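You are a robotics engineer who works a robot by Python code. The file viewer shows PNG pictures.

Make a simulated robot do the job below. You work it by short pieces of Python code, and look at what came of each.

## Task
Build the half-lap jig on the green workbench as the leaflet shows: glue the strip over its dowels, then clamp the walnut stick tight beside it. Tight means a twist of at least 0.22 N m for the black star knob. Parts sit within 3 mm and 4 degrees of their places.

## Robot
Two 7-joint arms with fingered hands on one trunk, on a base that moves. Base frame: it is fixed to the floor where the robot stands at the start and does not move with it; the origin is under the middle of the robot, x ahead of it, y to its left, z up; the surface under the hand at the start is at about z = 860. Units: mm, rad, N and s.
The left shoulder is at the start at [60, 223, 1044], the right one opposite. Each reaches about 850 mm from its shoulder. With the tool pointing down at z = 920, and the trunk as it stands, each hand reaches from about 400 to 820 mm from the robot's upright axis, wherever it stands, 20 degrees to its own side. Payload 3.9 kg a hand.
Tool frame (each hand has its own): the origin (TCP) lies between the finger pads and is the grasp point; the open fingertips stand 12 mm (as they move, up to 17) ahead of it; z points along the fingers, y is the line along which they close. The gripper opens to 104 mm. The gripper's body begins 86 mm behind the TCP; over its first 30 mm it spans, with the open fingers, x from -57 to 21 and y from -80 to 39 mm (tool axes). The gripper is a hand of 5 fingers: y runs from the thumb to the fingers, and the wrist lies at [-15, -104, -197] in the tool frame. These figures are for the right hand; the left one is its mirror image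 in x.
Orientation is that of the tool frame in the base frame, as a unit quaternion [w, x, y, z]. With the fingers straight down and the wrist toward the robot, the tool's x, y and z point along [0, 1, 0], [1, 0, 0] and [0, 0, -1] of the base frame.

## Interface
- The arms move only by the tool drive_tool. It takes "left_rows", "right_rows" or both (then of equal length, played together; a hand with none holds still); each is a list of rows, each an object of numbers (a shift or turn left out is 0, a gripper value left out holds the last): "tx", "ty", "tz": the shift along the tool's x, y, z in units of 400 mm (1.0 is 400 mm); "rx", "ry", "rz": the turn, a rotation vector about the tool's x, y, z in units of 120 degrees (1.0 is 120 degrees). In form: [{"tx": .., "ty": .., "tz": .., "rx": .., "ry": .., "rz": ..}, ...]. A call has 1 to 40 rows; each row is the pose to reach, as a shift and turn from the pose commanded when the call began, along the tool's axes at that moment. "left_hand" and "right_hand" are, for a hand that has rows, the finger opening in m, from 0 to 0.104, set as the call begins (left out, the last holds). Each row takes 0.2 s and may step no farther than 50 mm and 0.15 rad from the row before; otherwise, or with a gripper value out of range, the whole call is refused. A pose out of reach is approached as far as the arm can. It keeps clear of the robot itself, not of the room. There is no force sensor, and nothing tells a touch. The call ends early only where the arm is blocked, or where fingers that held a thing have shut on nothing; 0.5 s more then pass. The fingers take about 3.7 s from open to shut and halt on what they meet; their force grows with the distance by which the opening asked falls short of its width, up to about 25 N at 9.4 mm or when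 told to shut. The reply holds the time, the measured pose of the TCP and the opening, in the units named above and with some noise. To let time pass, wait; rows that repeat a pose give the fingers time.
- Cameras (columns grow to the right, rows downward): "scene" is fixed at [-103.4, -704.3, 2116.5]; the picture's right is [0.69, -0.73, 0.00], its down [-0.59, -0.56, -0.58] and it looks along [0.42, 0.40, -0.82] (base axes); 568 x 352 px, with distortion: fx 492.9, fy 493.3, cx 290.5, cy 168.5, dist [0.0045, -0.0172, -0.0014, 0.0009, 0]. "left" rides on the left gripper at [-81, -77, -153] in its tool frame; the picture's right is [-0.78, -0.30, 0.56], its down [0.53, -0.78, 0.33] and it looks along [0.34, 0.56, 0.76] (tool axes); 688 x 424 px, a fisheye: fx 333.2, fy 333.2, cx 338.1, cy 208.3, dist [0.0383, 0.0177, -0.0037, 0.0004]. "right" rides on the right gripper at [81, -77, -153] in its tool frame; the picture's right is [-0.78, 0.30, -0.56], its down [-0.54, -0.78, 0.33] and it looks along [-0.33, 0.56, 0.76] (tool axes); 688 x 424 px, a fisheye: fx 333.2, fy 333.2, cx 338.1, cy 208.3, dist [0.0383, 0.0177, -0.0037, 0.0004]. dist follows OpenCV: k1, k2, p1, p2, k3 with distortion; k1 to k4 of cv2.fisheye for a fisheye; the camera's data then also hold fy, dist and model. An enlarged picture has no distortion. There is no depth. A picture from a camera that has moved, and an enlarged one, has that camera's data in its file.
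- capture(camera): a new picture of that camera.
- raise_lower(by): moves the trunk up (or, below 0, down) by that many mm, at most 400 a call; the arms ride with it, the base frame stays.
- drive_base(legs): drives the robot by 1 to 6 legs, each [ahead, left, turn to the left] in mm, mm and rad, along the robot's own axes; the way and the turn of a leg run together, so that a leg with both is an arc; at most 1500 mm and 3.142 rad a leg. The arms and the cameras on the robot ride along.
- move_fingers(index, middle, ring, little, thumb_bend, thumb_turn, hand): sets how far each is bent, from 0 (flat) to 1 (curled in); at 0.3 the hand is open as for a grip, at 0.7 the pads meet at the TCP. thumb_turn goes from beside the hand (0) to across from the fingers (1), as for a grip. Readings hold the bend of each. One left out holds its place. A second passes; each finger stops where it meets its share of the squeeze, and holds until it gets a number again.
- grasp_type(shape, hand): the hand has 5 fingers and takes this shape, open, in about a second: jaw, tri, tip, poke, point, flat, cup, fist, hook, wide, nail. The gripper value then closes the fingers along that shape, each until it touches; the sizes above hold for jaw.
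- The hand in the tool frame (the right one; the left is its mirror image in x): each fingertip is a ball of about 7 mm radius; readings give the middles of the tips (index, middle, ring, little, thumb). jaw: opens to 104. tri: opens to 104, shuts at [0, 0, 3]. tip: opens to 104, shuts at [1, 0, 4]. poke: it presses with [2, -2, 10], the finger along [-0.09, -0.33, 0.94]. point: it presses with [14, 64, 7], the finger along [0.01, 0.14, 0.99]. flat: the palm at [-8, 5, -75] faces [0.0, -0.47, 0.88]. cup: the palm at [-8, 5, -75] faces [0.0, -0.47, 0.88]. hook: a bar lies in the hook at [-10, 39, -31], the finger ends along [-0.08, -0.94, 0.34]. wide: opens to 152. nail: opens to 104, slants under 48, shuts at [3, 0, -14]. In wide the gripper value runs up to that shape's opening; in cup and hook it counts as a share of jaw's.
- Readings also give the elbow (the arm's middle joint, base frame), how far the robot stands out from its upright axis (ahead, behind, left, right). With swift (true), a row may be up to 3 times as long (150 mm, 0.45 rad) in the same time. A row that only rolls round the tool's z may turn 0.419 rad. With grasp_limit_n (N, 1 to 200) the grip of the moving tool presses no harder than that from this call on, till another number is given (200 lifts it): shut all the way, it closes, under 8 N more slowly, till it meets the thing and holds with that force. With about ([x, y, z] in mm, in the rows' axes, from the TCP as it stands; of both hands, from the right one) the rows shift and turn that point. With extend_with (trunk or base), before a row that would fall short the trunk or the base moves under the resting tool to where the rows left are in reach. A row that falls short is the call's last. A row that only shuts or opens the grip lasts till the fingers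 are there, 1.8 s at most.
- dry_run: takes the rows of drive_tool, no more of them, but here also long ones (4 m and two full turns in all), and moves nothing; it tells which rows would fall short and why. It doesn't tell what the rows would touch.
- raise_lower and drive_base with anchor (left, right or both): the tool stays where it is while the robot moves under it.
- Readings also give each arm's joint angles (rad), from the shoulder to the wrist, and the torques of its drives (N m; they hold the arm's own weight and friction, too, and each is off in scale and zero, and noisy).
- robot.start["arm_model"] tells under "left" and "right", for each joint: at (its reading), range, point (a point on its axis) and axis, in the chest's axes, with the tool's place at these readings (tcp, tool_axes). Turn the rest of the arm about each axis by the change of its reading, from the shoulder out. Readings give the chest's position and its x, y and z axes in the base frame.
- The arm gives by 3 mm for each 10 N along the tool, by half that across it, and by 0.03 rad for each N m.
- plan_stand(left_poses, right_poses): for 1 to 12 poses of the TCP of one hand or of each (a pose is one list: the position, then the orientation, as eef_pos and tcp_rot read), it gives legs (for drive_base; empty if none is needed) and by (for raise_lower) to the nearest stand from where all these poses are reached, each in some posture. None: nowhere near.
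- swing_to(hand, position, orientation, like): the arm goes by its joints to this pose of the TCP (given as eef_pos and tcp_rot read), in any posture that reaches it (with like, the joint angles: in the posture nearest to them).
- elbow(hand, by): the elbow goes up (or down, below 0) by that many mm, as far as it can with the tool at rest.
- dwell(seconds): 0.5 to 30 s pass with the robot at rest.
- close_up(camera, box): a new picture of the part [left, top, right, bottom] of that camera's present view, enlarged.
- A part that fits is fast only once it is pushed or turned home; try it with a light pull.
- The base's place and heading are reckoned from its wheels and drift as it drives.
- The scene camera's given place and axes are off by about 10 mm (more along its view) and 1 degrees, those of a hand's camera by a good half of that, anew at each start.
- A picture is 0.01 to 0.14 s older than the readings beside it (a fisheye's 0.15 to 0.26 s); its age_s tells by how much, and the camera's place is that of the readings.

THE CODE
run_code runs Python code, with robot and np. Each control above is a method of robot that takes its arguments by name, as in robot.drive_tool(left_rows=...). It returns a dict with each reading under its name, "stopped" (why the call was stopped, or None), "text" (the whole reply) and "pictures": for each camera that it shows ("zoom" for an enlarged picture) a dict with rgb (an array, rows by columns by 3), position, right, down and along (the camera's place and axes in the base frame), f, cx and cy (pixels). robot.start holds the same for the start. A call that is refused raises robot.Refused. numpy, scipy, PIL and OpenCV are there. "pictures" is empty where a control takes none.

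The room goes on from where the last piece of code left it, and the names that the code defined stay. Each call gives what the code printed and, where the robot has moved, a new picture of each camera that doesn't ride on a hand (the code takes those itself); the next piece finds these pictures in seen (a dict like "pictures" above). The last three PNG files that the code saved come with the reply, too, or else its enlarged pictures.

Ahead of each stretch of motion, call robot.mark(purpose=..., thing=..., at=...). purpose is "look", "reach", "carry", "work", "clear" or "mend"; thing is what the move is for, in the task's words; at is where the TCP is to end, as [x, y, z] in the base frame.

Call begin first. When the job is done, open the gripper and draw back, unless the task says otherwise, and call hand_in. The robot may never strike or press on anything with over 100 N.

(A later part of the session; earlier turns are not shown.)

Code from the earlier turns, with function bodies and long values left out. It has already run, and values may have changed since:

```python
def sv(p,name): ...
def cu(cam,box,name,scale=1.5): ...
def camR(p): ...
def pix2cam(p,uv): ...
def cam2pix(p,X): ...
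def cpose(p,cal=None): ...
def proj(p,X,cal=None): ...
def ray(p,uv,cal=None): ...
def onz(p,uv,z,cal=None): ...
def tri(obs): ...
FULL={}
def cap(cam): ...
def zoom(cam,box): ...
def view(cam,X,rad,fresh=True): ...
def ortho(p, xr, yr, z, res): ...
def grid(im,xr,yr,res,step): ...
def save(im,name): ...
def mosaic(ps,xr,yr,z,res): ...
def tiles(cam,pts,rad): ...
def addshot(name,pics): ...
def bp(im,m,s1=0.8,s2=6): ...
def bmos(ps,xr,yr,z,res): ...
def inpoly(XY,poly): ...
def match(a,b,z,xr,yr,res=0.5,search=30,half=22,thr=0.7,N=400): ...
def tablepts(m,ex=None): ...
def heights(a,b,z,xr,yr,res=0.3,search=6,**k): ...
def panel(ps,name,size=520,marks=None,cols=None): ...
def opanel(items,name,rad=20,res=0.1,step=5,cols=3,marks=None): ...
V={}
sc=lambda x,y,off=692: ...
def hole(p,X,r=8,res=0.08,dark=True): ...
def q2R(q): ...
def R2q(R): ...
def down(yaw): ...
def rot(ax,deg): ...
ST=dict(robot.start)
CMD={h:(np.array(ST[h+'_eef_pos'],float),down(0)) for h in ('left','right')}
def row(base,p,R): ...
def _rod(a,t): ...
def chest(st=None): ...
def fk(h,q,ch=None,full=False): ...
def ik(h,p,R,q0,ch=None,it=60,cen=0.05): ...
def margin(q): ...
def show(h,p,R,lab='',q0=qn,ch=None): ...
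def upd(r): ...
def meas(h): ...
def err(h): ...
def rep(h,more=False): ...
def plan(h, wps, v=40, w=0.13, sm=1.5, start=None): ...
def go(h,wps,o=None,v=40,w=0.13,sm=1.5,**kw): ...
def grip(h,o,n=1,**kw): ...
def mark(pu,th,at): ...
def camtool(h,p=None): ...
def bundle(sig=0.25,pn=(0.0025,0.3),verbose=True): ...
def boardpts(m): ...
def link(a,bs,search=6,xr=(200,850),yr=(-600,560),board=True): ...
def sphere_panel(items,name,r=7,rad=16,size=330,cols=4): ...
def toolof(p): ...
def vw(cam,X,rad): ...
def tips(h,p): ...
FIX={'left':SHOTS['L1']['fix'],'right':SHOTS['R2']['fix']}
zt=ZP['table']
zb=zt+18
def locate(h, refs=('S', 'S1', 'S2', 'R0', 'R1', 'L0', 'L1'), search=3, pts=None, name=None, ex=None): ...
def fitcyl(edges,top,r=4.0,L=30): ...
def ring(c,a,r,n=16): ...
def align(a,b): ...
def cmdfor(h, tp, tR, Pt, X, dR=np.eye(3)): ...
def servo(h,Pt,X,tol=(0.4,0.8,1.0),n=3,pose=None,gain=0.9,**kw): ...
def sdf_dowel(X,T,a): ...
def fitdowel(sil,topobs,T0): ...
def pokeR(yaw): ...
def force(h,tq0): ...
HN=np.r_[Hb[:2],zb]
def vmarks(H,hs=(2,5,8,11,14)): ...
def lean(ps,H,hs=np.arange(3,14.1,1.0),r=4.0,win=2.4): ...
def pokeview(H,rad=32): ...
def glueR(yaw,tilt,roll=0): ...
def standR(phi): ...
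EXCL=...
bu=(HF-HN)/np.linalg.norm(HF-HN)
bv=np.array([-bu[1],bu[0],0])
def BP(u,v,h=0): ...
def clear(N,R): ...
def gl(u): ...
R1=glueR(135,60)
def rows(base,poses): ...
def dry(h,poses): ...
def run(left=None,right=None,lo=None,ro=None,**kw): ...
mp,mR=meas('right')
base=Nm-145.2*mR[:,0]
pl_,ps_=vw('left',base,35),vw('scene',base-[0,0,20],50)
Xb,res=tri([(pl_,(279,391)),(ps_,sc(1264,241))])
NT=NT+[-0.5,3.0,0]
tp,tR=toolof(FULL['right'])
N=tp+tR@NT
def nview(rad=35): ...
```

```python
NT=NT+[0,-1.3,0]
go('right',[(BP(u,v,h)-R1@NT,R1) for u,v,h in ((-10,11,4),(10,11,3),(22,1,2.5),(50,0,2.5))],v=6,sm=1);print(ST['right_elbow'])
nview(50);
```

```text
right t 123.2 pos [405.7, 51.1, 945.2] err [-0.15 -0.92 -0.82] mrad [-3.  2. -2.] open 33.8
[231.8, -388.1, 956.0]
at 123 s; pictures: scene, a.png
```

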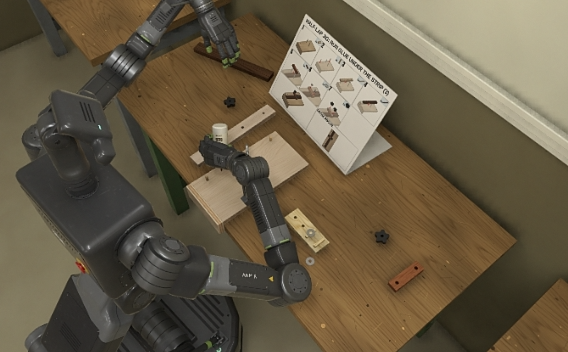

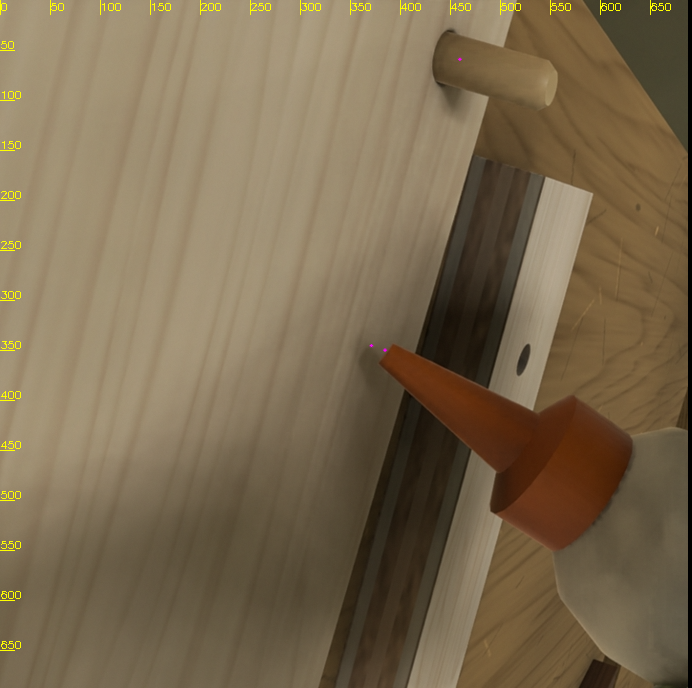

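```python
locate('left',search=6)
panel([vw('left',BP(5,0,0),40),vw('right',BP(35,0,2),18)],'a.png')
panel([vw('scene',BP(20,0,30),70)],'b.png')
```

```text
left located n 106 res 0.07 fix [0.46 2.1  0.38] [-0.96  1.26 -0.29] tool-cmd [-2.21  1.75  1.07] [-3.2 -1.2 -0.9]
at 123 s; pictures: a.png, b.png
```

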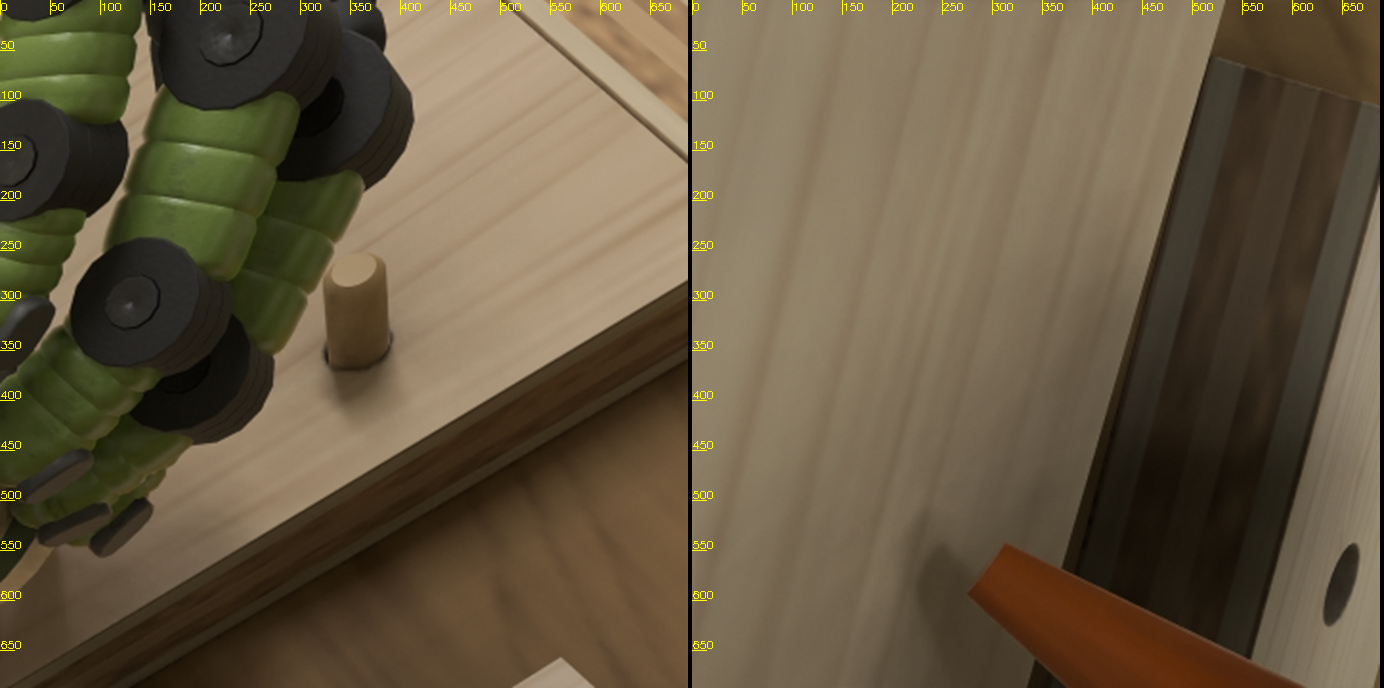

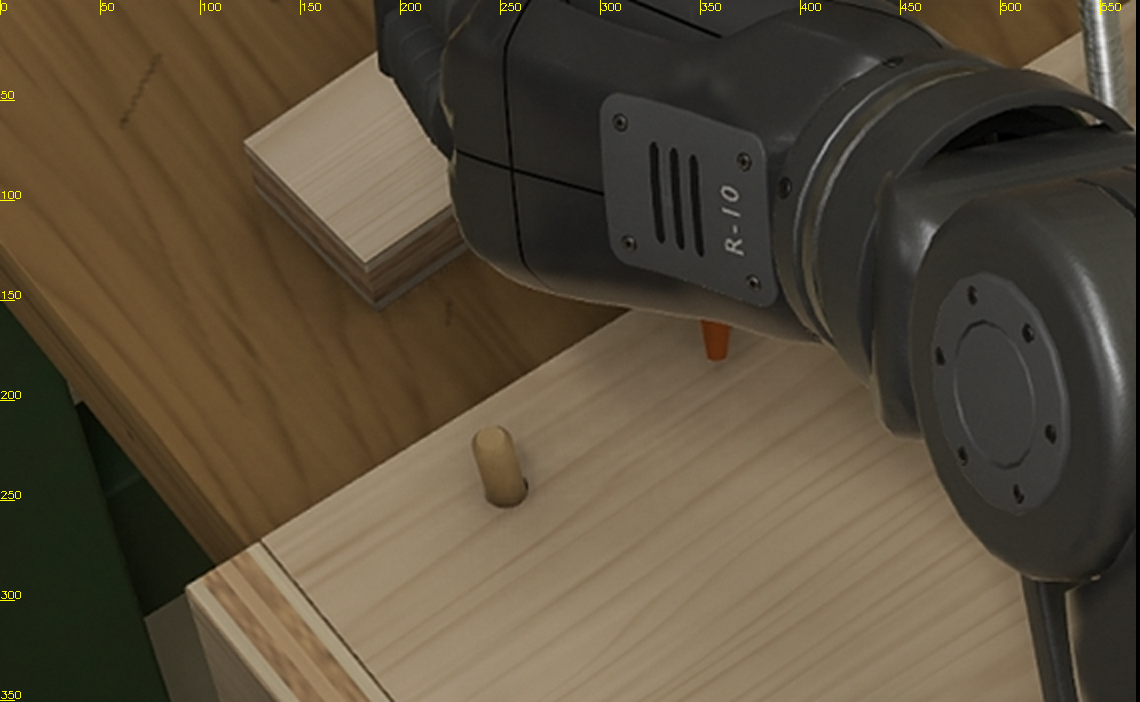

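```python
R2=glueR(135,68);tq0=np.array(ST['right_joint torques'])
wp=[(BP(54,0,-2.0)-R2@NT,R2),(BP(80,0,-2.0)-R2@NT,R2)]
print(dry('right',wp))
go('right',wp,v=5,w=0.05,sm=1);print(ST['right_elbow'],force('right',tq0))
p=nview(30);panel([p,vw('scene',BP(50,0,0),45)],'a.png')
```

```text
every row is in reach
right t 125.5 pos [428.4, 42.1, 945.8] err [-0.5   0.65 -0.47] mrad [ 0. -0. -1.] open 33.5
[210.3, -397.0, 946.5] [-1.22 -2.34 -0.29]
at 126 s; pictures: scene, a.png
```

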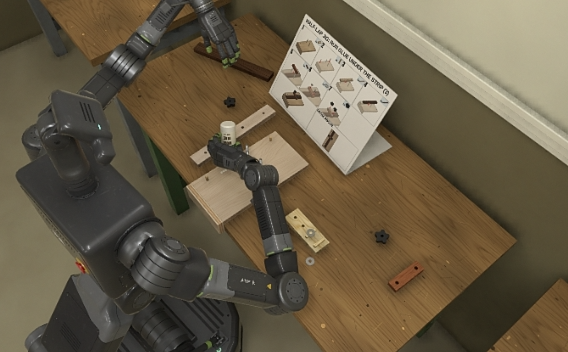

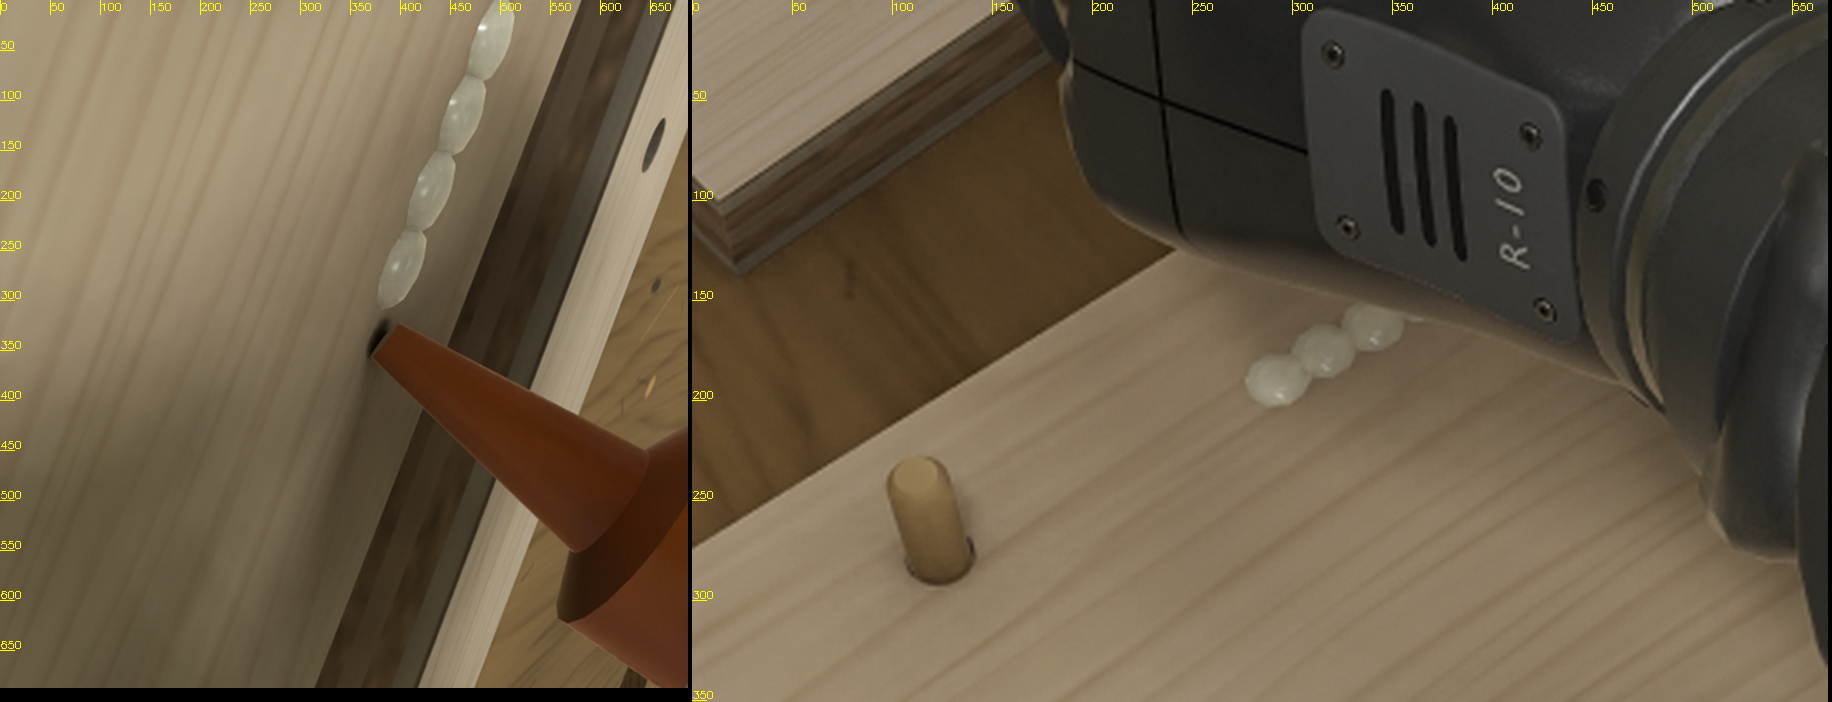

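```python
ps_=vw('scene',BP(50,0,0),45)
def UV(X): return np.array([(X-HN)@bu,(X-HN)@bv,X[2]-zb])
bs=[UV(onz(ps_,sc(*q),zb+1)) for q in ((1277,379),(1323,351),(1373,325))];print(bs)
dv=np.mean([b[1] for b in bs]);print(dv)
def gp(u,v,h=-2.0): return (BP(u,v-dv,h)-R2@NT,R2)
wp=[gp(122,0),gp(140,11),gp(160,11),gp(176,0),gp(185,0)]
go('right',wp,v=5.5,sm=1);print(ST['right_elbow'],force('right',tq0))
p=nview(60);panel([p,vw('scene',BP(120,0,0),70)],'a.png')
```

```text
[array([48.88, -4.98,  1.  ]), array([56.  , -5.08,  1.  ]), array([63.38, -5.76,  1.  ])]
-5.271577767759184
right t 130.2 pos [533.1, 33.6, 945.3] err [-0.6   0.47 -0.97] mrad [ 3.  1. -1.] open 33.4
[254.4, -353.8, 954.5] [-3.15 -2.33  1.99]
at 130 s; pictures: scene, a.png
```

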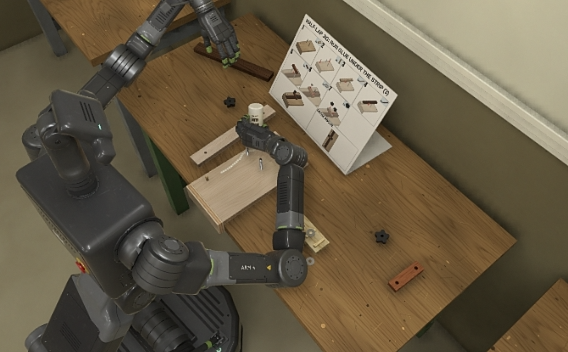

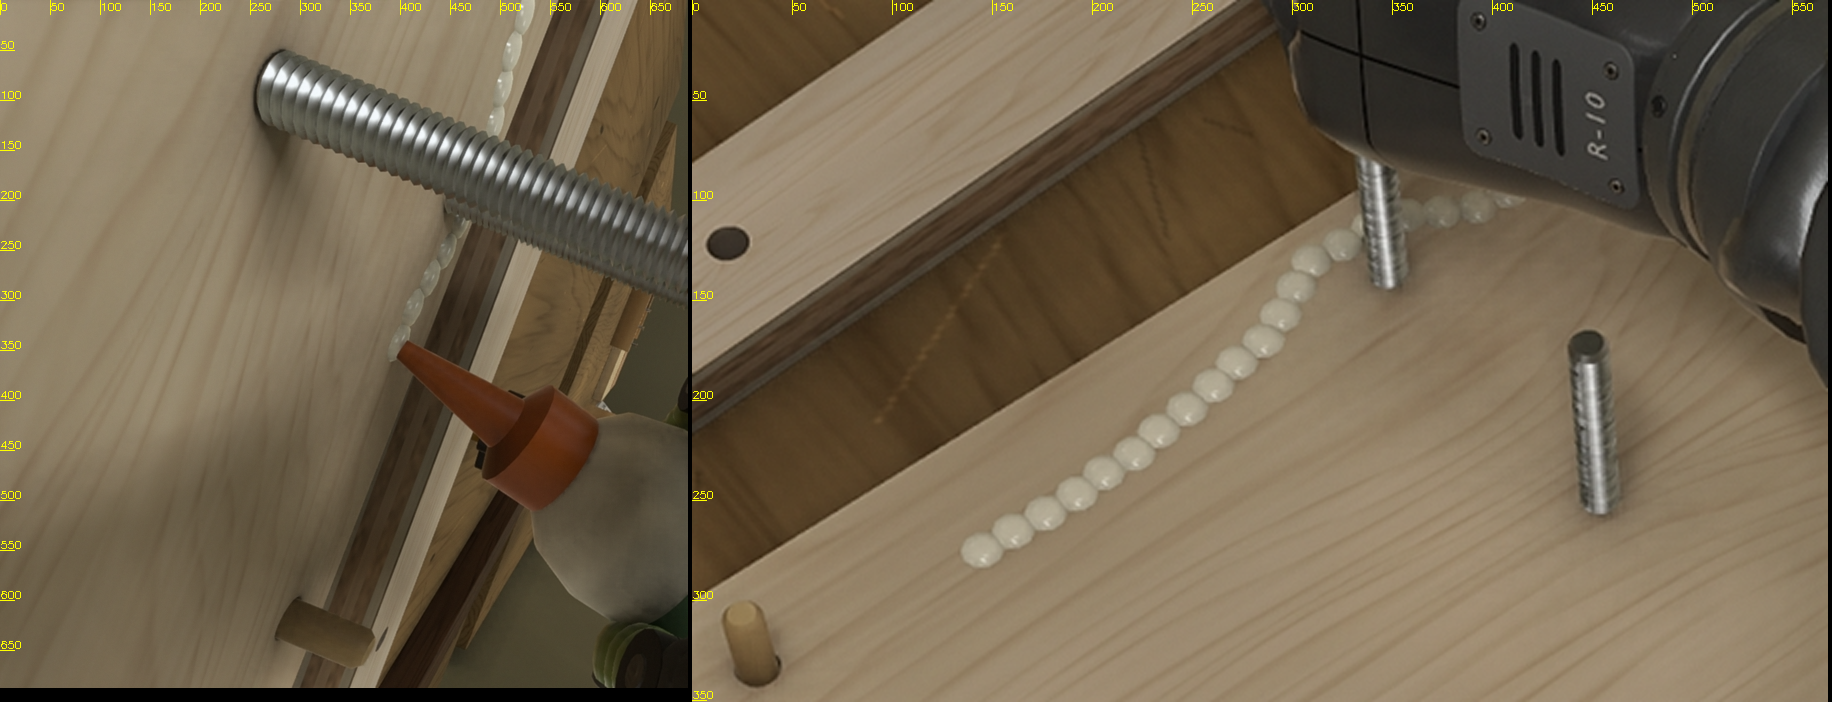

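```python
wp=[gp(216,0),gp(233,10.5),gp(252,10.5),gp(263,2),gp(270,0)]
go('right',wp,v=5.5,sm=1);print(ST['right_elbow'])
mark('work','glue',gp(-24,0)[0])
go('right',[gp(268,8,24)+(12,),gp(240,13,26),gp(120,13,24),gp(52,-4,10),gp(47,-4,-2)+(5,)],v=35,sm=1,grasp_limit_n=12)
p=nview(60);panel([p,vw('scene',BP(200,0,0),70)],'a.png')
```

```text
right t 134.1 pos [618.6, 22.3, 945.1] err [ 0.61  0.13 -1.17] mrad [ 0.  3. -2.] open 33.4
[294.0, -307.3, 985.7]
right t 137.0 pos [396.1, 47.6, 946.2] err [-0.23  0.64 -0.07] mrad [ 0. -0. -1.] open 36.5
at 137 s; pictures: scene, a.png
```

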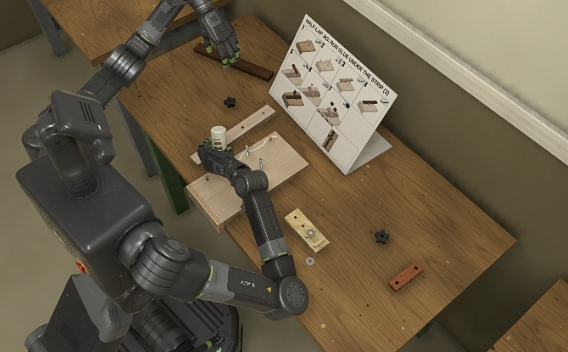

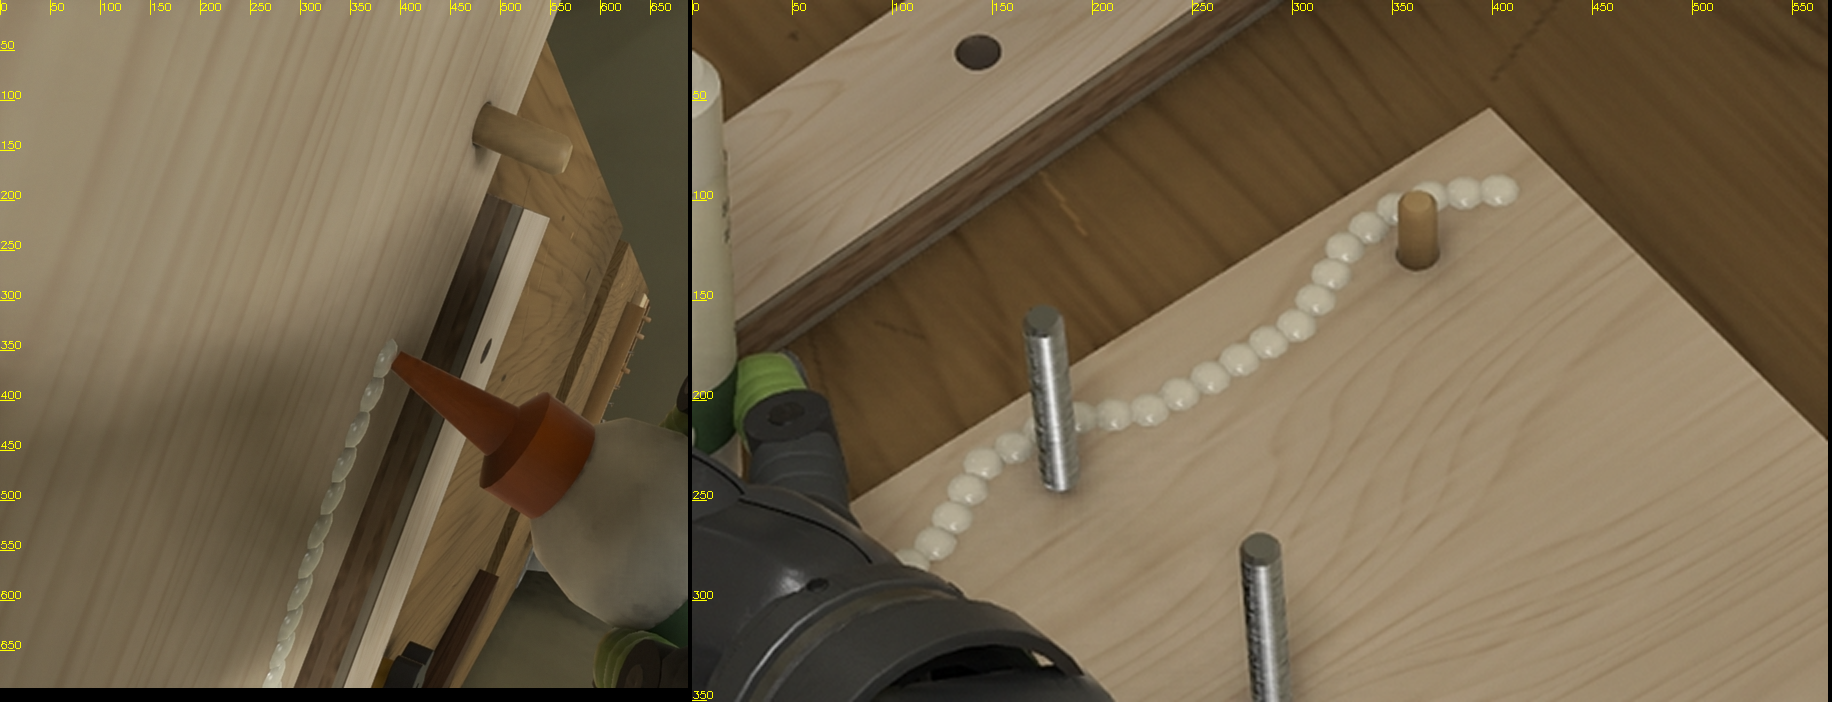

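```python
R3=glueR(138,64)
def gp3(u,v,h=-2.0): return (BP(u,v-dv-1,h)-R3@NT,R3)
wp=[gp(30,-1),gp3(13,10.5),gp3(-6,10.5),gp3(-17,2),gp3(-24,0),gp3(-22,0,30)+(12,)]
d=dry('right',wp);print(d)
if d.startswith('every'): go('right',wp,v=5.5,sm=1);print(ST['right_elbow']);rep('right',True)
p=nview(60);locate('left',search=6);panel([p,vw('left',BP(10,0,0),70)],'a.png')
```

```text
every row is in reach
right t 141.1 pos [329.4, 63.4, 975.9] err [-1.12 -0.19 -0.16] mrad [ 7.  0. -0.] open 36.6
[213.3, -399.1, 949.7]
right t 141.1 pos [329.4, 63.4, 975.9] err [-1.12 -0.19 -0.16] mrad [ 7.  0. -0.] open 36.6
  q [0.764, 0.616, -0.932, 2.318, 1.297, -0.834, -1.503] tq [13.68, 0.4, 7.43, 3.05, 0.25, 1.66, 0.0] 
  tips [[5.8, 24.4, 3.4], [-12.0, 24.2, 2.5], [-26.7, 25.5, 0.1], [-42.1, 21.1, -13.2], [0.8, -28.2, 2.6]] bend [0.57, 0.57, 0.57, 0.61, 0.55, 1.0] chest [-12.9, 0.4, 1153.9] base [-0.8, -2.0, -0.002]
left located n 111 res 0.07 fix [0.89 1.96 0.4 ] [-1.01  1.17 -0.27] tool-cmd [-2.27  1.64  1.09] [-2.9 -1.3 -1. ]
at 141 s; pictures: scene, a.png
```

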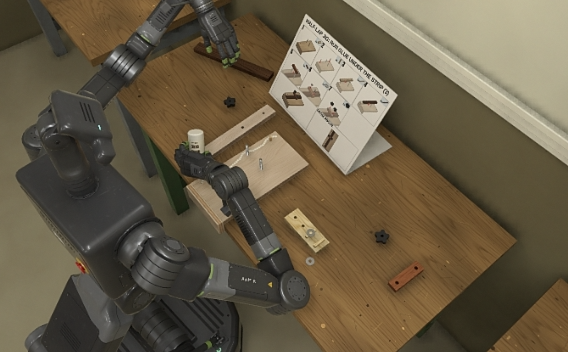

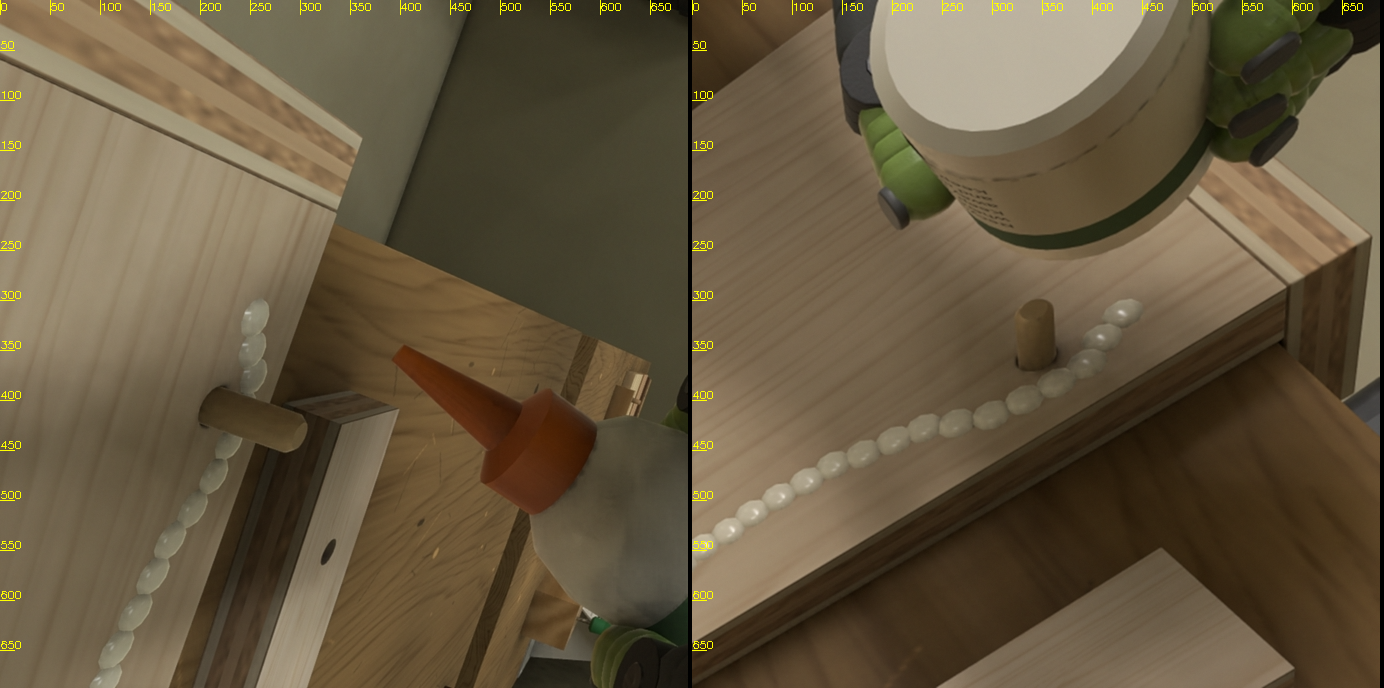

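```python
GP=np.array([320,-457,zt]);Rs=standR(20);ph=GP+[0,0,70+22]
q0=np.array(ST['right_joint angles'])
for qq in ([0.3,0.6,-0.3,2.2,0,0,0],[-0.2,0.4,0.2,2.2,0.3,-0.5,1.5]): q1=show('right',ph,Rs,q0=qq)
wj=[]
for s in np.linspace(0,1,8):
    p,R,pts,_=fk('right',q0+(q1-q0)*s,full=True);wj.append((p,R));print(p.round(),R[:,0],'elb',pts[3].round(),'cam',(p+R@[81,-77,-153]).round())
wp=[(np.array([370,20,1020]),glueR(110,35)),(np.array([400,-150,1030]),glueR(55,0)),(np.array([400,-340,1020]),glueR(-10,-40)),(np.array([340,-440,990]),glueR(-58,-80)),(ph,Rs,20)]
q=q0
for w_ in wp: q=show('right',w_[0],w_[1],q0=q)
print(dry('right',wp+[(ph-[0,0,22],Rs)]),len(plan('right',wp,w=0.145)))
```

```text
[-0.53  0.06  0.83  2.26  1.31 -0.4   0.77] err 0 m 0.25 elb [-142. -255.  873.] wr [  99. -426.  937.]
 [-0.7   0.24  0.71  2.26  1.03 -0.14  1.17] err 0 m 0.25 elb [-180. -311.  913.] wr [  99. -426.  937.]
[328.  64. 977.] [-0.29 -0.32 -0.9 ] elb [ 215. -398.  950.] cam [ 269. -116.  971.]
[ 356.   51. 1005.] [-0.67  0.04 -0.74] elb [ 175. -385.  911.] cam [ 246. -102.  986.]
[ 389.   14. 1020.] [-0.85  0.4  -0.35] elb [ 126. -373.  879.] cam [ 240. -104. 1011.]
[ 419.  -48. 1020.] [-0.77  0.62  0.13] elb [  69. -361.  859.] cam [ 250. -131. 1035.]
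[ 437. -134. 1004.] [-0.52  0.64  0.56] elb [   6. -349.  851.] cam [ 260. -188. 1046.]
[ 430. -237.  979.] [-0.24  0.48  0.85] elb [ -58. -337.  857.] cam [ 254. -268. 1042.]
[ 391. -350.  956.] [-0.04  0.23  0.97] elb [-122. -324.  878.] cam [ 218. -356. 1033.]
[ 320. -457.  952.] [-0.  0.  1.] elb [-180. -311.  913.] cam [ 150. -437. 1033.]
 [ 1.38  0.63 -1.17  2.25  1.31 -1.08 -0.52] err 0 m 0.26 elb [ 295. -400. 1094.] wr [ 311. -113. 1190.]
 [ 1.52  1.04 -1.18  2.15  1.6  -1.21  0.16] err 0 m 0.36 elb [ 206. -495. 1141.] wr [ 352. -244. 1227.]
 [ 1.27  1.77 -1.23  2.12  1.86 -0.63  0.65] err 0 m 0.39 elb [ -17. -546. 1176.] wr [ 273. -458. 1162.]
 [ 0.51  2.02 -1.5   2.32  1.93  0.98  1.05] err 0 m 0.19 elb [ -28. -524. 1266.] wr [ 118. -456. 1010.]
 [ 0.31  1.79 -1.51  2.26  1.99  1.44  1.03] err 0 m 0.25 elb [  14. -545. 1203.] wr [  99. -426.  937.]
every row is in reach 33
at 141 s; pictures: scene
```

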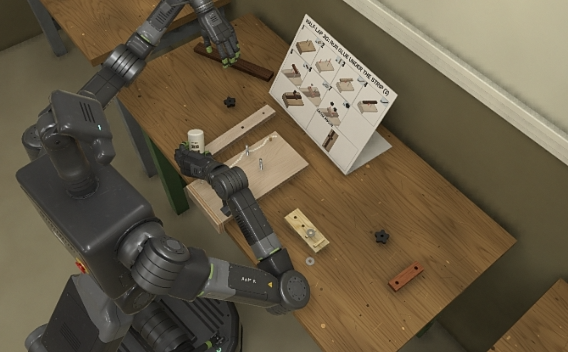

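```python
wq=[(p+[0,0,dz],R) for (p,R),dz in zip(wj[1:],[30,35,35,35,35,35,0])];wq.insert(6,(ph+[12,18,22],Rs))
d=dry('right',wq+[(ph-[0,0,22],Rs)]);print(d,len(plan('right',wq,w=0.14)))
use=wq if d.startswith('every') else wp
TM=hole(V['tM','left'],[539,105,zb],r=11)[0];TFs=hole(V['tF','left'],[629,99,zb],r=11)[0];TNs=hole(V['tN','left'],[389,114,zb],r=11)[0];print(TM,TFs,TNs)
su=(TFs-TNs)/np.linalg.norm(TFs-TNs);sy=np.degrees(np.arctan2(su[1],su[0]));Rl=down(sy-90)
pS=(TFs+TNs)/2-8*su;pS[2]=zt+14
print(dry('left',[(pS+[0,0,45],Rl),(pS,Rl)]))
pr=plan('right',use,w=0.14);pl=plan('left',[(pS+[10,20,110],Rl),(pS+[0,0,40],Rl,20)],v=25)
pl=[CMD['left']]*max(0,len(pr)-len(pl))+pl
mark('carry','glue bottle',GP+[0,0,70])
run(left=pl,right=pr,lo=60);rep('right',True);rep('left');print(ST['right_elbow'])
tp,tR=locate('right',search=9);mp,mR=meas('right');N=tp+tR@NT;print(N)
pa,pb=vw('right',tp+[0,0,20],70),vw('scene',tp,45)
panel([pa,pb],'a.png',marks=[N]+ring(tp+tR@[-66.5,-3,0],tR[:,0],22.5))
```

```text
every row is in reach 28
[538.96 105.2  878.06] [628.73  99.63 878.06] [389.3  114.43 878.06]
every row is in reach
right t 147.9 pos [322.4, -458.0, 953.0] err [ 2.4  -1.    0.94] mrad [3. 2. 1.] open 35.7
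  q [-0.639, 0.176, 0.747, 2.265, 1.14, -0.234, 1.018] tq [-2.67, 4.26, 5.31, 5.68, 0.07, 1.56, 0.0] 
  tips [[5.3, 26.1, 4.4], [-11.2, 25.3, 3.2], [-28.1, 25.4, -0.3], [-42.1, 21.1, -13.2], [0.8, -28.2, 2.6]] bend [0.56, 0.57, 0.57, 0.61, 0.55, 1.0] chest [-14.7, -0.5, 1154.2] base [-0.8, -2.0, -0.002]
left t 147.9 pos [498.9, 108.7, 915.3] err [-2.13  1.18  1.24] mrad [-0. -2.  2.] open 61.5
[-165.4, -295.3, 896.7]
right located n 13 res 0.13 fix [-0.1  -0.59  0.63] [-0.77  0.76 -0.59] tool-cmd [ 1.74 -1.89 -0.4 ] [ 0.4  3.7 -0.5]
[ 322.23 -461.94 1027.72]
at 148 s; pictures: scene, a.png
```

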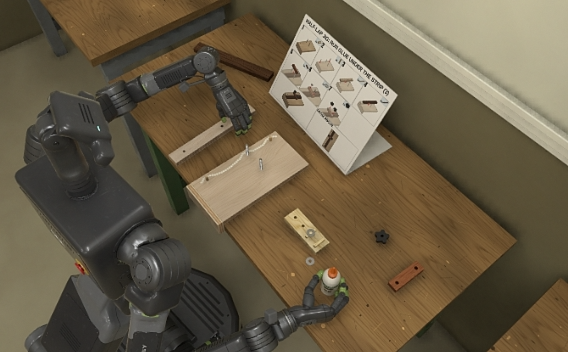

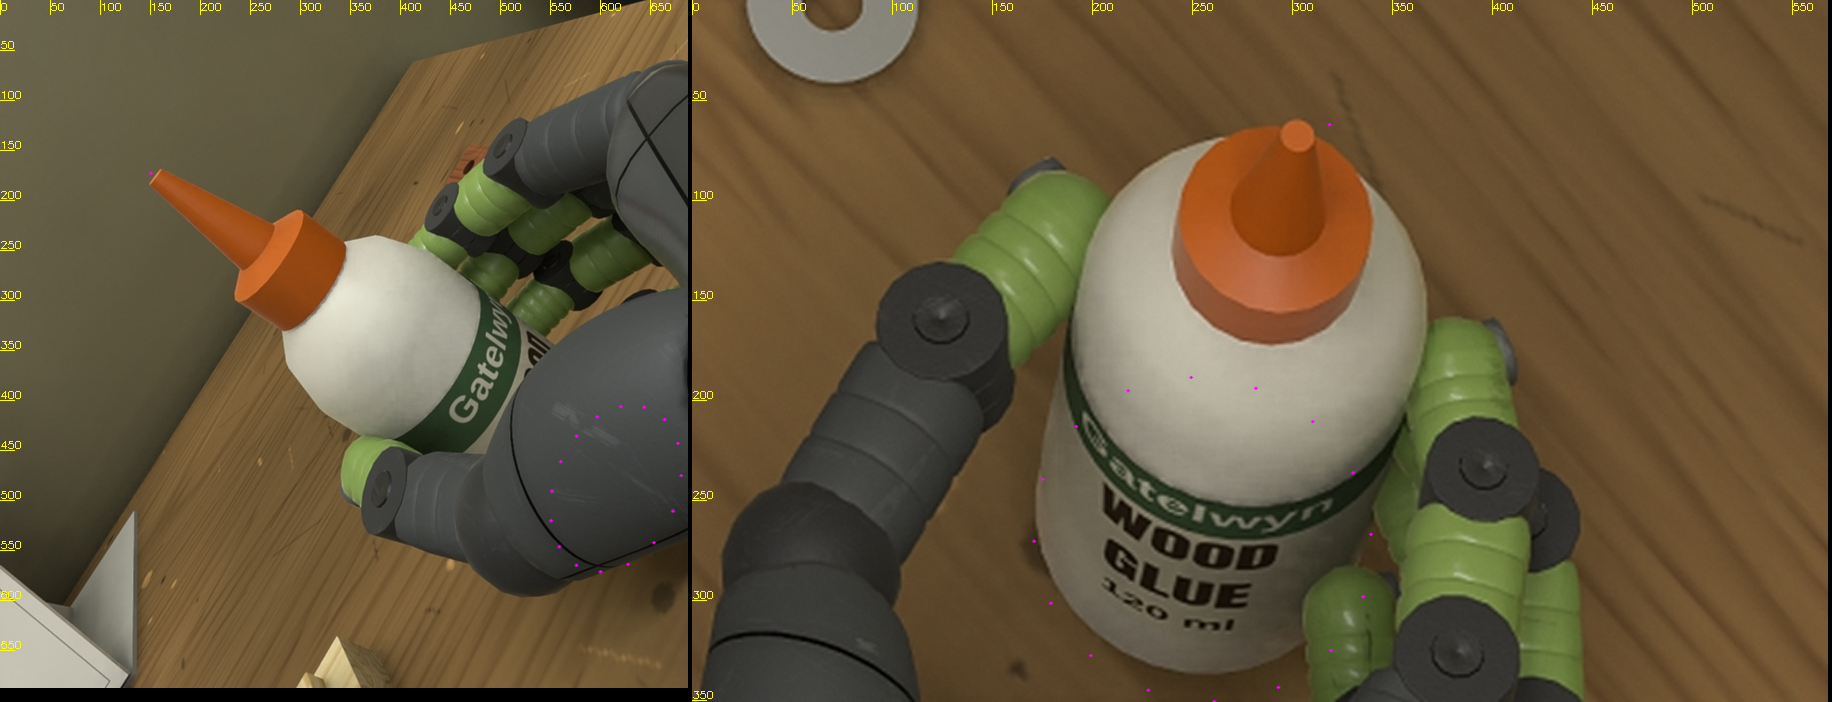

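```python
tq0=np.array(ST['right_joint torques'])
Rs2=Rs@rot([0,1,0],-2)@rot([0,0,1],-0.7);print(Rs2[:,2])
go('right',[(GP+[0,0,75],Rs2,8),(GP+[0,0,68],Rs2)],v=3,sm=1);print(force('right',tq0));rep('right',True)
cap('right');tp,tR=toolof(FULL['right'])
panel([vw('scene',tp,45)],'a.png')
```

```text
[ 0.94  0.34 -0.03]
right t 149.3 pos [321.0, -456.2, 930.4] err [1.   0.8  2.34] mrad [ 1. -5. -1.] open 35.3
[-3.04  0.47 -4.54]
right t 149.3 pos [321.0, -456.2, 930.4] err [1.   0.8  2.34] mrad [ 1. -5. -1.] open 35.3
  q [-0.696, 0.22, 0.679, 2.22, 1.175, -0.126, 0.958] tq [-5.46, 4.03, 4.24, 3.52, -0.1, 0.8, -0.22] 
  tips [[5.3, 26.1, 4.4], [-9.9, 25.2, 4.2], [-26.9, 24.3, 0.5], [-42.1, 21.1, -13.2], [0.8, -28.2, 2.6]] bend [0.56, 0.57, 0.56, 0.61, 0.55, 1.0] chest [-15.0, -0.1, 1154.3] base [-0.8, -2.0, -0.002]
at 149 s; pictures: scene, a.png
```

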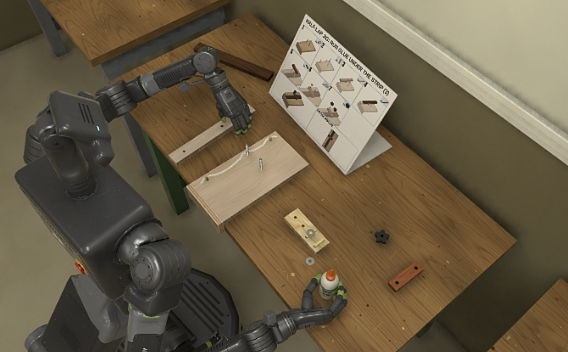

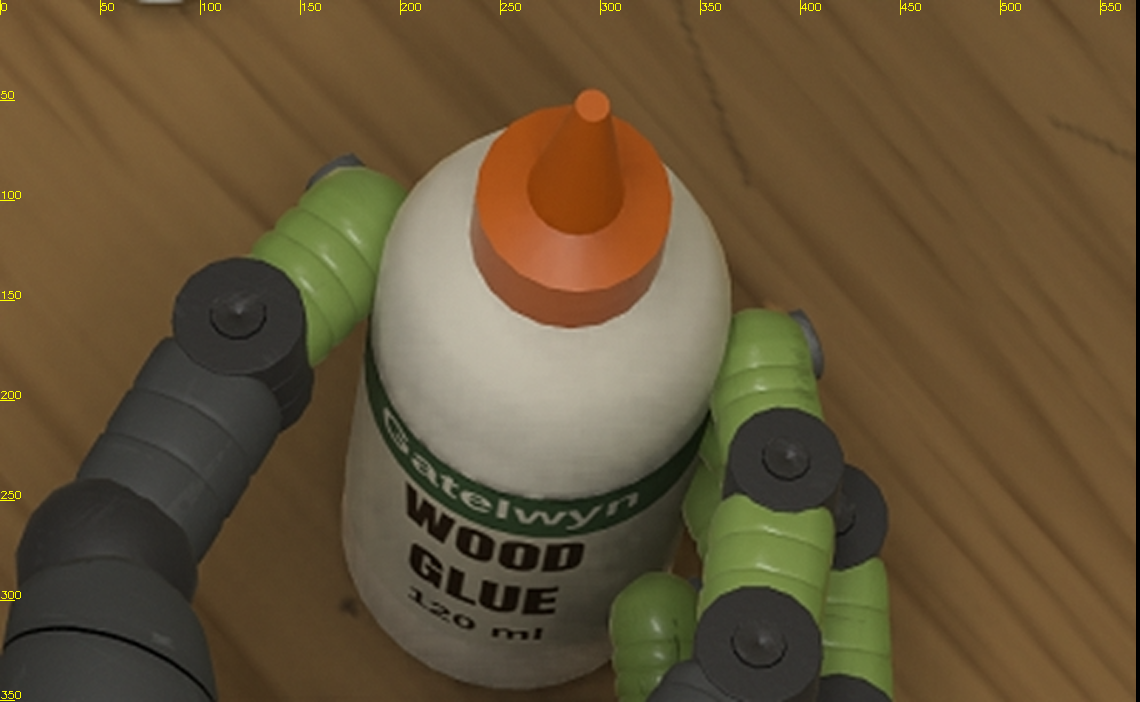

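```python
p=CMD['right'][0];pu=p-Rs2[:,2]*35+[0,0,165]
mark('clear','glue bottle',pu)
run(right=[(p+[0,0,1.5],Rs2)]*5,ro=84);rep('right',True)
if ST['right_opening']>70:
    go('right',[(p-Rs2[:,2]*25+[0,0,40],None,20),(pu,None)],v=35)
    tp,tR=locate('left',search=6);off=tp-CMD['left'][0]
    pS=(TFs+TNs)/2-5*su;pS[2]=zt+14
    mark('reach','strip',pS)
    go('left',[(pS-0.7*off,Rl)],v=16,sm=1,o=56)
    grip('left',0,1,grasp_limit_n=18);rep('left',True)
    tp,tR=locate('left',search=6)
    save(FULL['left']['rgb'],'a.png')
```

```text
right t 150.8 pos [320.4, -457.4, 929.8] err [ 0.4  -0.4   0.24] mrad [ 1. -1.  1.] open 85.3
  q [-0.695, 0.218, 0.684, 2.222, 1.173, -0.134, 0.962] tq [-3.38, 4.48, 5.15, 5.07, -0.05, 1.27, -0.13] 
  tips [[5.6, 48.8, 4.4], [-11.5, 48.7, 4.3], [-27.1, 49.5, 0.6], [-41.7, 48.6, -14.9], [0.4, -49.5, 2.5]] bend [0.38, 0.38, 0.37, 0.39, 0.37, 0.98] chest [-14.9, -0.5, 1154.2] base [-0.8, -2.0, -0.002]
right t 152.6 pos [288.4, -471.2, 1082.6] err [  1.27  -2.24 -11.68] mrad [ 1. -1.  1.] open 85.3
left located n 208 res 0.08 fix [1.88 0.69 0.97] [-1.31  0.14  0.32] tool-cmd [-3.5  -0.04  0.87] [-0.  -2.9 -0.6]
left t 153.9 pos [504.4, 107.0, 888.8] err [-2.08 -0.37 15.35] mrad [22. -9.  4.] open 56.7
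left t 157.3 pos [504.3, 108.3, 873.9] err [-2.18  0.93  0.45] mrad [-0. -2. -0.] open 0.0
left t 157.3 pos [504.3, 108.3, 873.9] err [-2.18  0.93  0.45] mrad [-0. -2. -0.] open 0.0
  q [1.019, 0.497, -0.801, 1.408, 1.492, -1.503, -0.96] tq [14.54, 1.22, 6.39, 3.26, 0.54, 0.53, -0.01] 
  tips [[-6.1, 4.5, 3.9], [11.8, 3.3, 4.0], [27.2, 4.1, 0.1], [42.7, 4.5, -12.0], [-0.1, -11.2, 2.6]] bend [0.7, 0.71, 0.71, 0.71, 0.68, 1.0] chest [-14.6, -0.4, 1154.6] base [-0.8, -2.1, -0.002]
left located n 115 res 0.08 fix [ 2.27  0.16 -0.79] [-1.56  0.1  -0.25] tool-cmd [-3.84  0.18  1.58] [ 0.9 -2.4 -0.6]
at 157 s; pictures: scene, a.png
```

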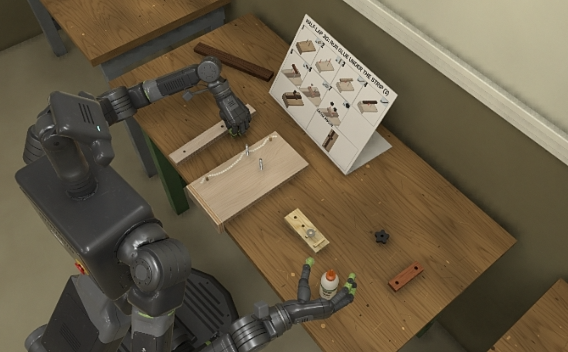

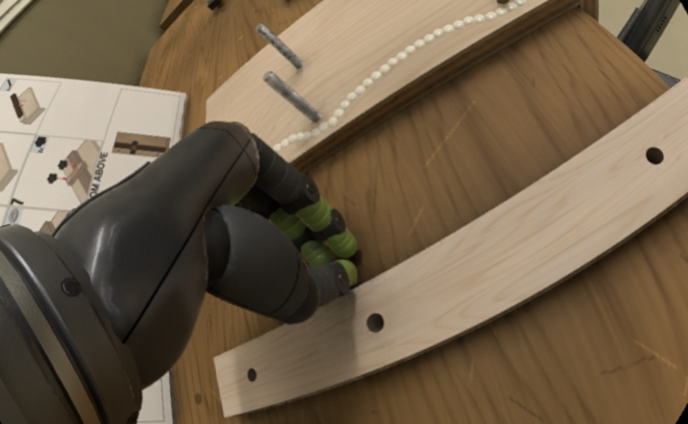

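```python
f=FULL['left']
def striph(f,guess):
    out=[]
    for X in guess:
        p=vw(f['cam'],X,14);h=hole(p,X,r=9);out.append(h[0]);print(h)
    return out
TFs,TM,TNs=striph(f,[onz(f,uv,zb) for uv in ((252,375),(375,322),(654,156))])
rep('right',True)
S3=[view('scene',(x,y,860),75) for x in (310,430,550,670,780) for y in (-580,-450,-320,-190,-60,70,200,330,460)]
xr,yr=(220,830),(-660,540)
save(grid(mosaic(S3,xr,yr,zb,0.9),xr,yr,0.9,100),'a.png')
```

```text
(array([585.92, 149.34, 878.06]), np.float64(8.49), 0.02)
(array([496.2 , 155.5 , 878.06]), np.float64(9.58), 0.03)
(array([346.68, 165.73, 878.06]), np.float64(8.59), 0.03)
right t 157.3 pos [288.1, -471.9, 1082.7] err [  0.97  -2.94 -11.58] mrad [ 3. -2. -1.] open 85.3
  q [-0.621, 0.286, 1.182, 2.512, 1.08, -0.648, 1.442] tq [-3.99, 4.74, 4.85, 2.92, -0.06, 1.57, -0.15] 
  tips [[5.6, 48.8, 4.4], [-11.5, 48.7, 4.3], [-27.1, 49.5, 0.6], [-43.8, 50.3, -15.0], [0.4, -49.5, 2.5]] bend [0.38, 0.38, 0.37, 0.38, 0.37, 0.98] chest [-14.6, -0.4, 1154.6] base [-0.8, -2.1, -0.002]
at 157 s; pictures: a.png
```

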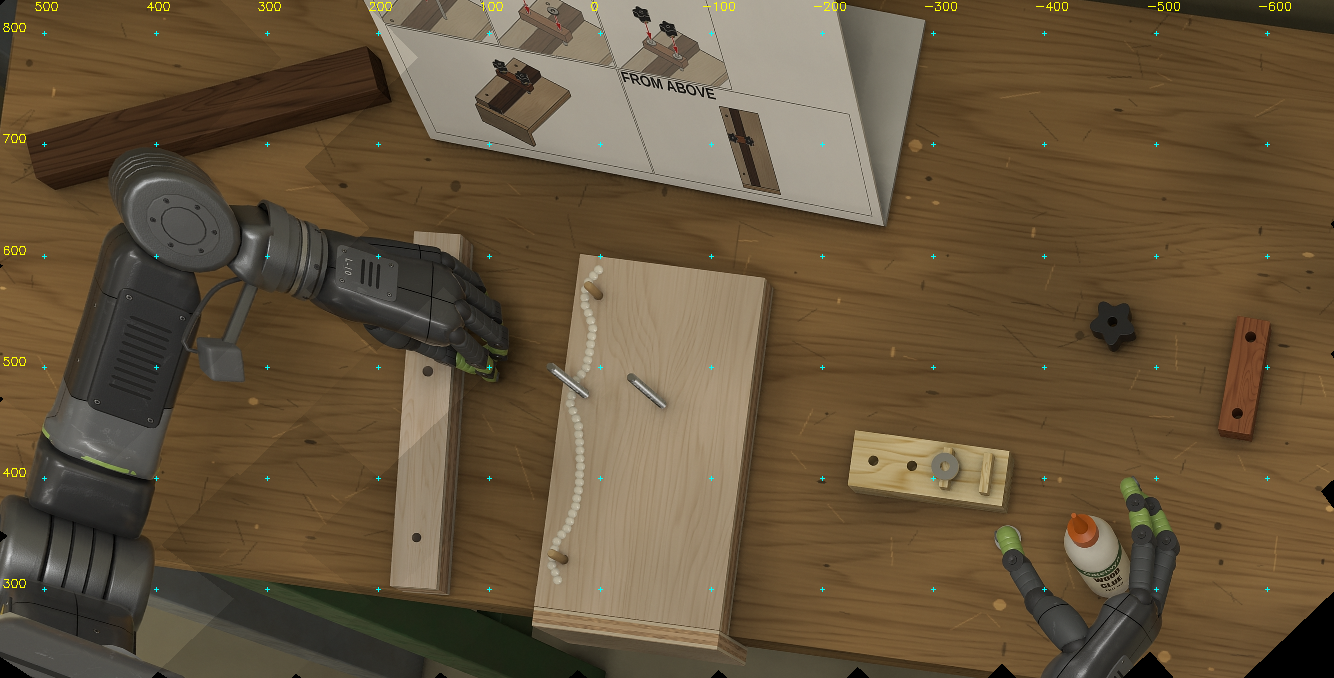

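```python
CMD['right']=(pu,Rs2)
EXCL.append([(290,135),(630,110),(635,180),(295,200)])
su=(TFs-TNs)/np.linalg.norm(TFs-TNs);sy=np.degrees(np.arctan2(su[1],su[0]));Rl=down(sy-90)
pS=(TFs+TNs)/2-5*su;pS[2]=zt+14;off=np.array([-3.2,0.2,1.0])
mark('mend','strip',pS)
p=CMD['left'][0]
go('left',[(p+[0,0,32],None,16),(pS-off+[0,0,36],Rl,9),(pS-off+[0,0,22],Rl,9)],o=58)
tp,tR=locate('left',search=6);off=tp-CMD['left'][0]
g=striph(FULL['left'],[TFs,TNs])
if max(np.linalg.norm(g[0]-TFs),np.linalg.norm(g[1]-TNs))<2 and ST['left_opening']>54:
    go('left',[(pS-off,Rl)],v=12,sm=1)
    if abs(err('left')[0][2])<3:
        grip('left',0,1,grasp_limit_n=18);rep('left',True)
    tp,tR=locate('left',search=6)
save(FULL['left']['rgb'],'a.png')
```

```text
left t 160.2 pos [460.9, 161.3, 894.7] err [-3.61  3.63 -0.36] mrad [ 4. -4. -2.] open 56.8
left located n 156 res 0.15 fix [2.28 0.5  0.67] [-1.06  0.91  3.53] tool-cmd [-3.    1.37  3.07] [ 3.2 -5.9 -1.4]
(array([585.51, 152.96, 878.06]), np.float64(8.47), 0.02)
(array([347.02, 166.63, 878.06]), np.float64(8.55), 0.02)
at 160 s; pictures: scene, a.png
```

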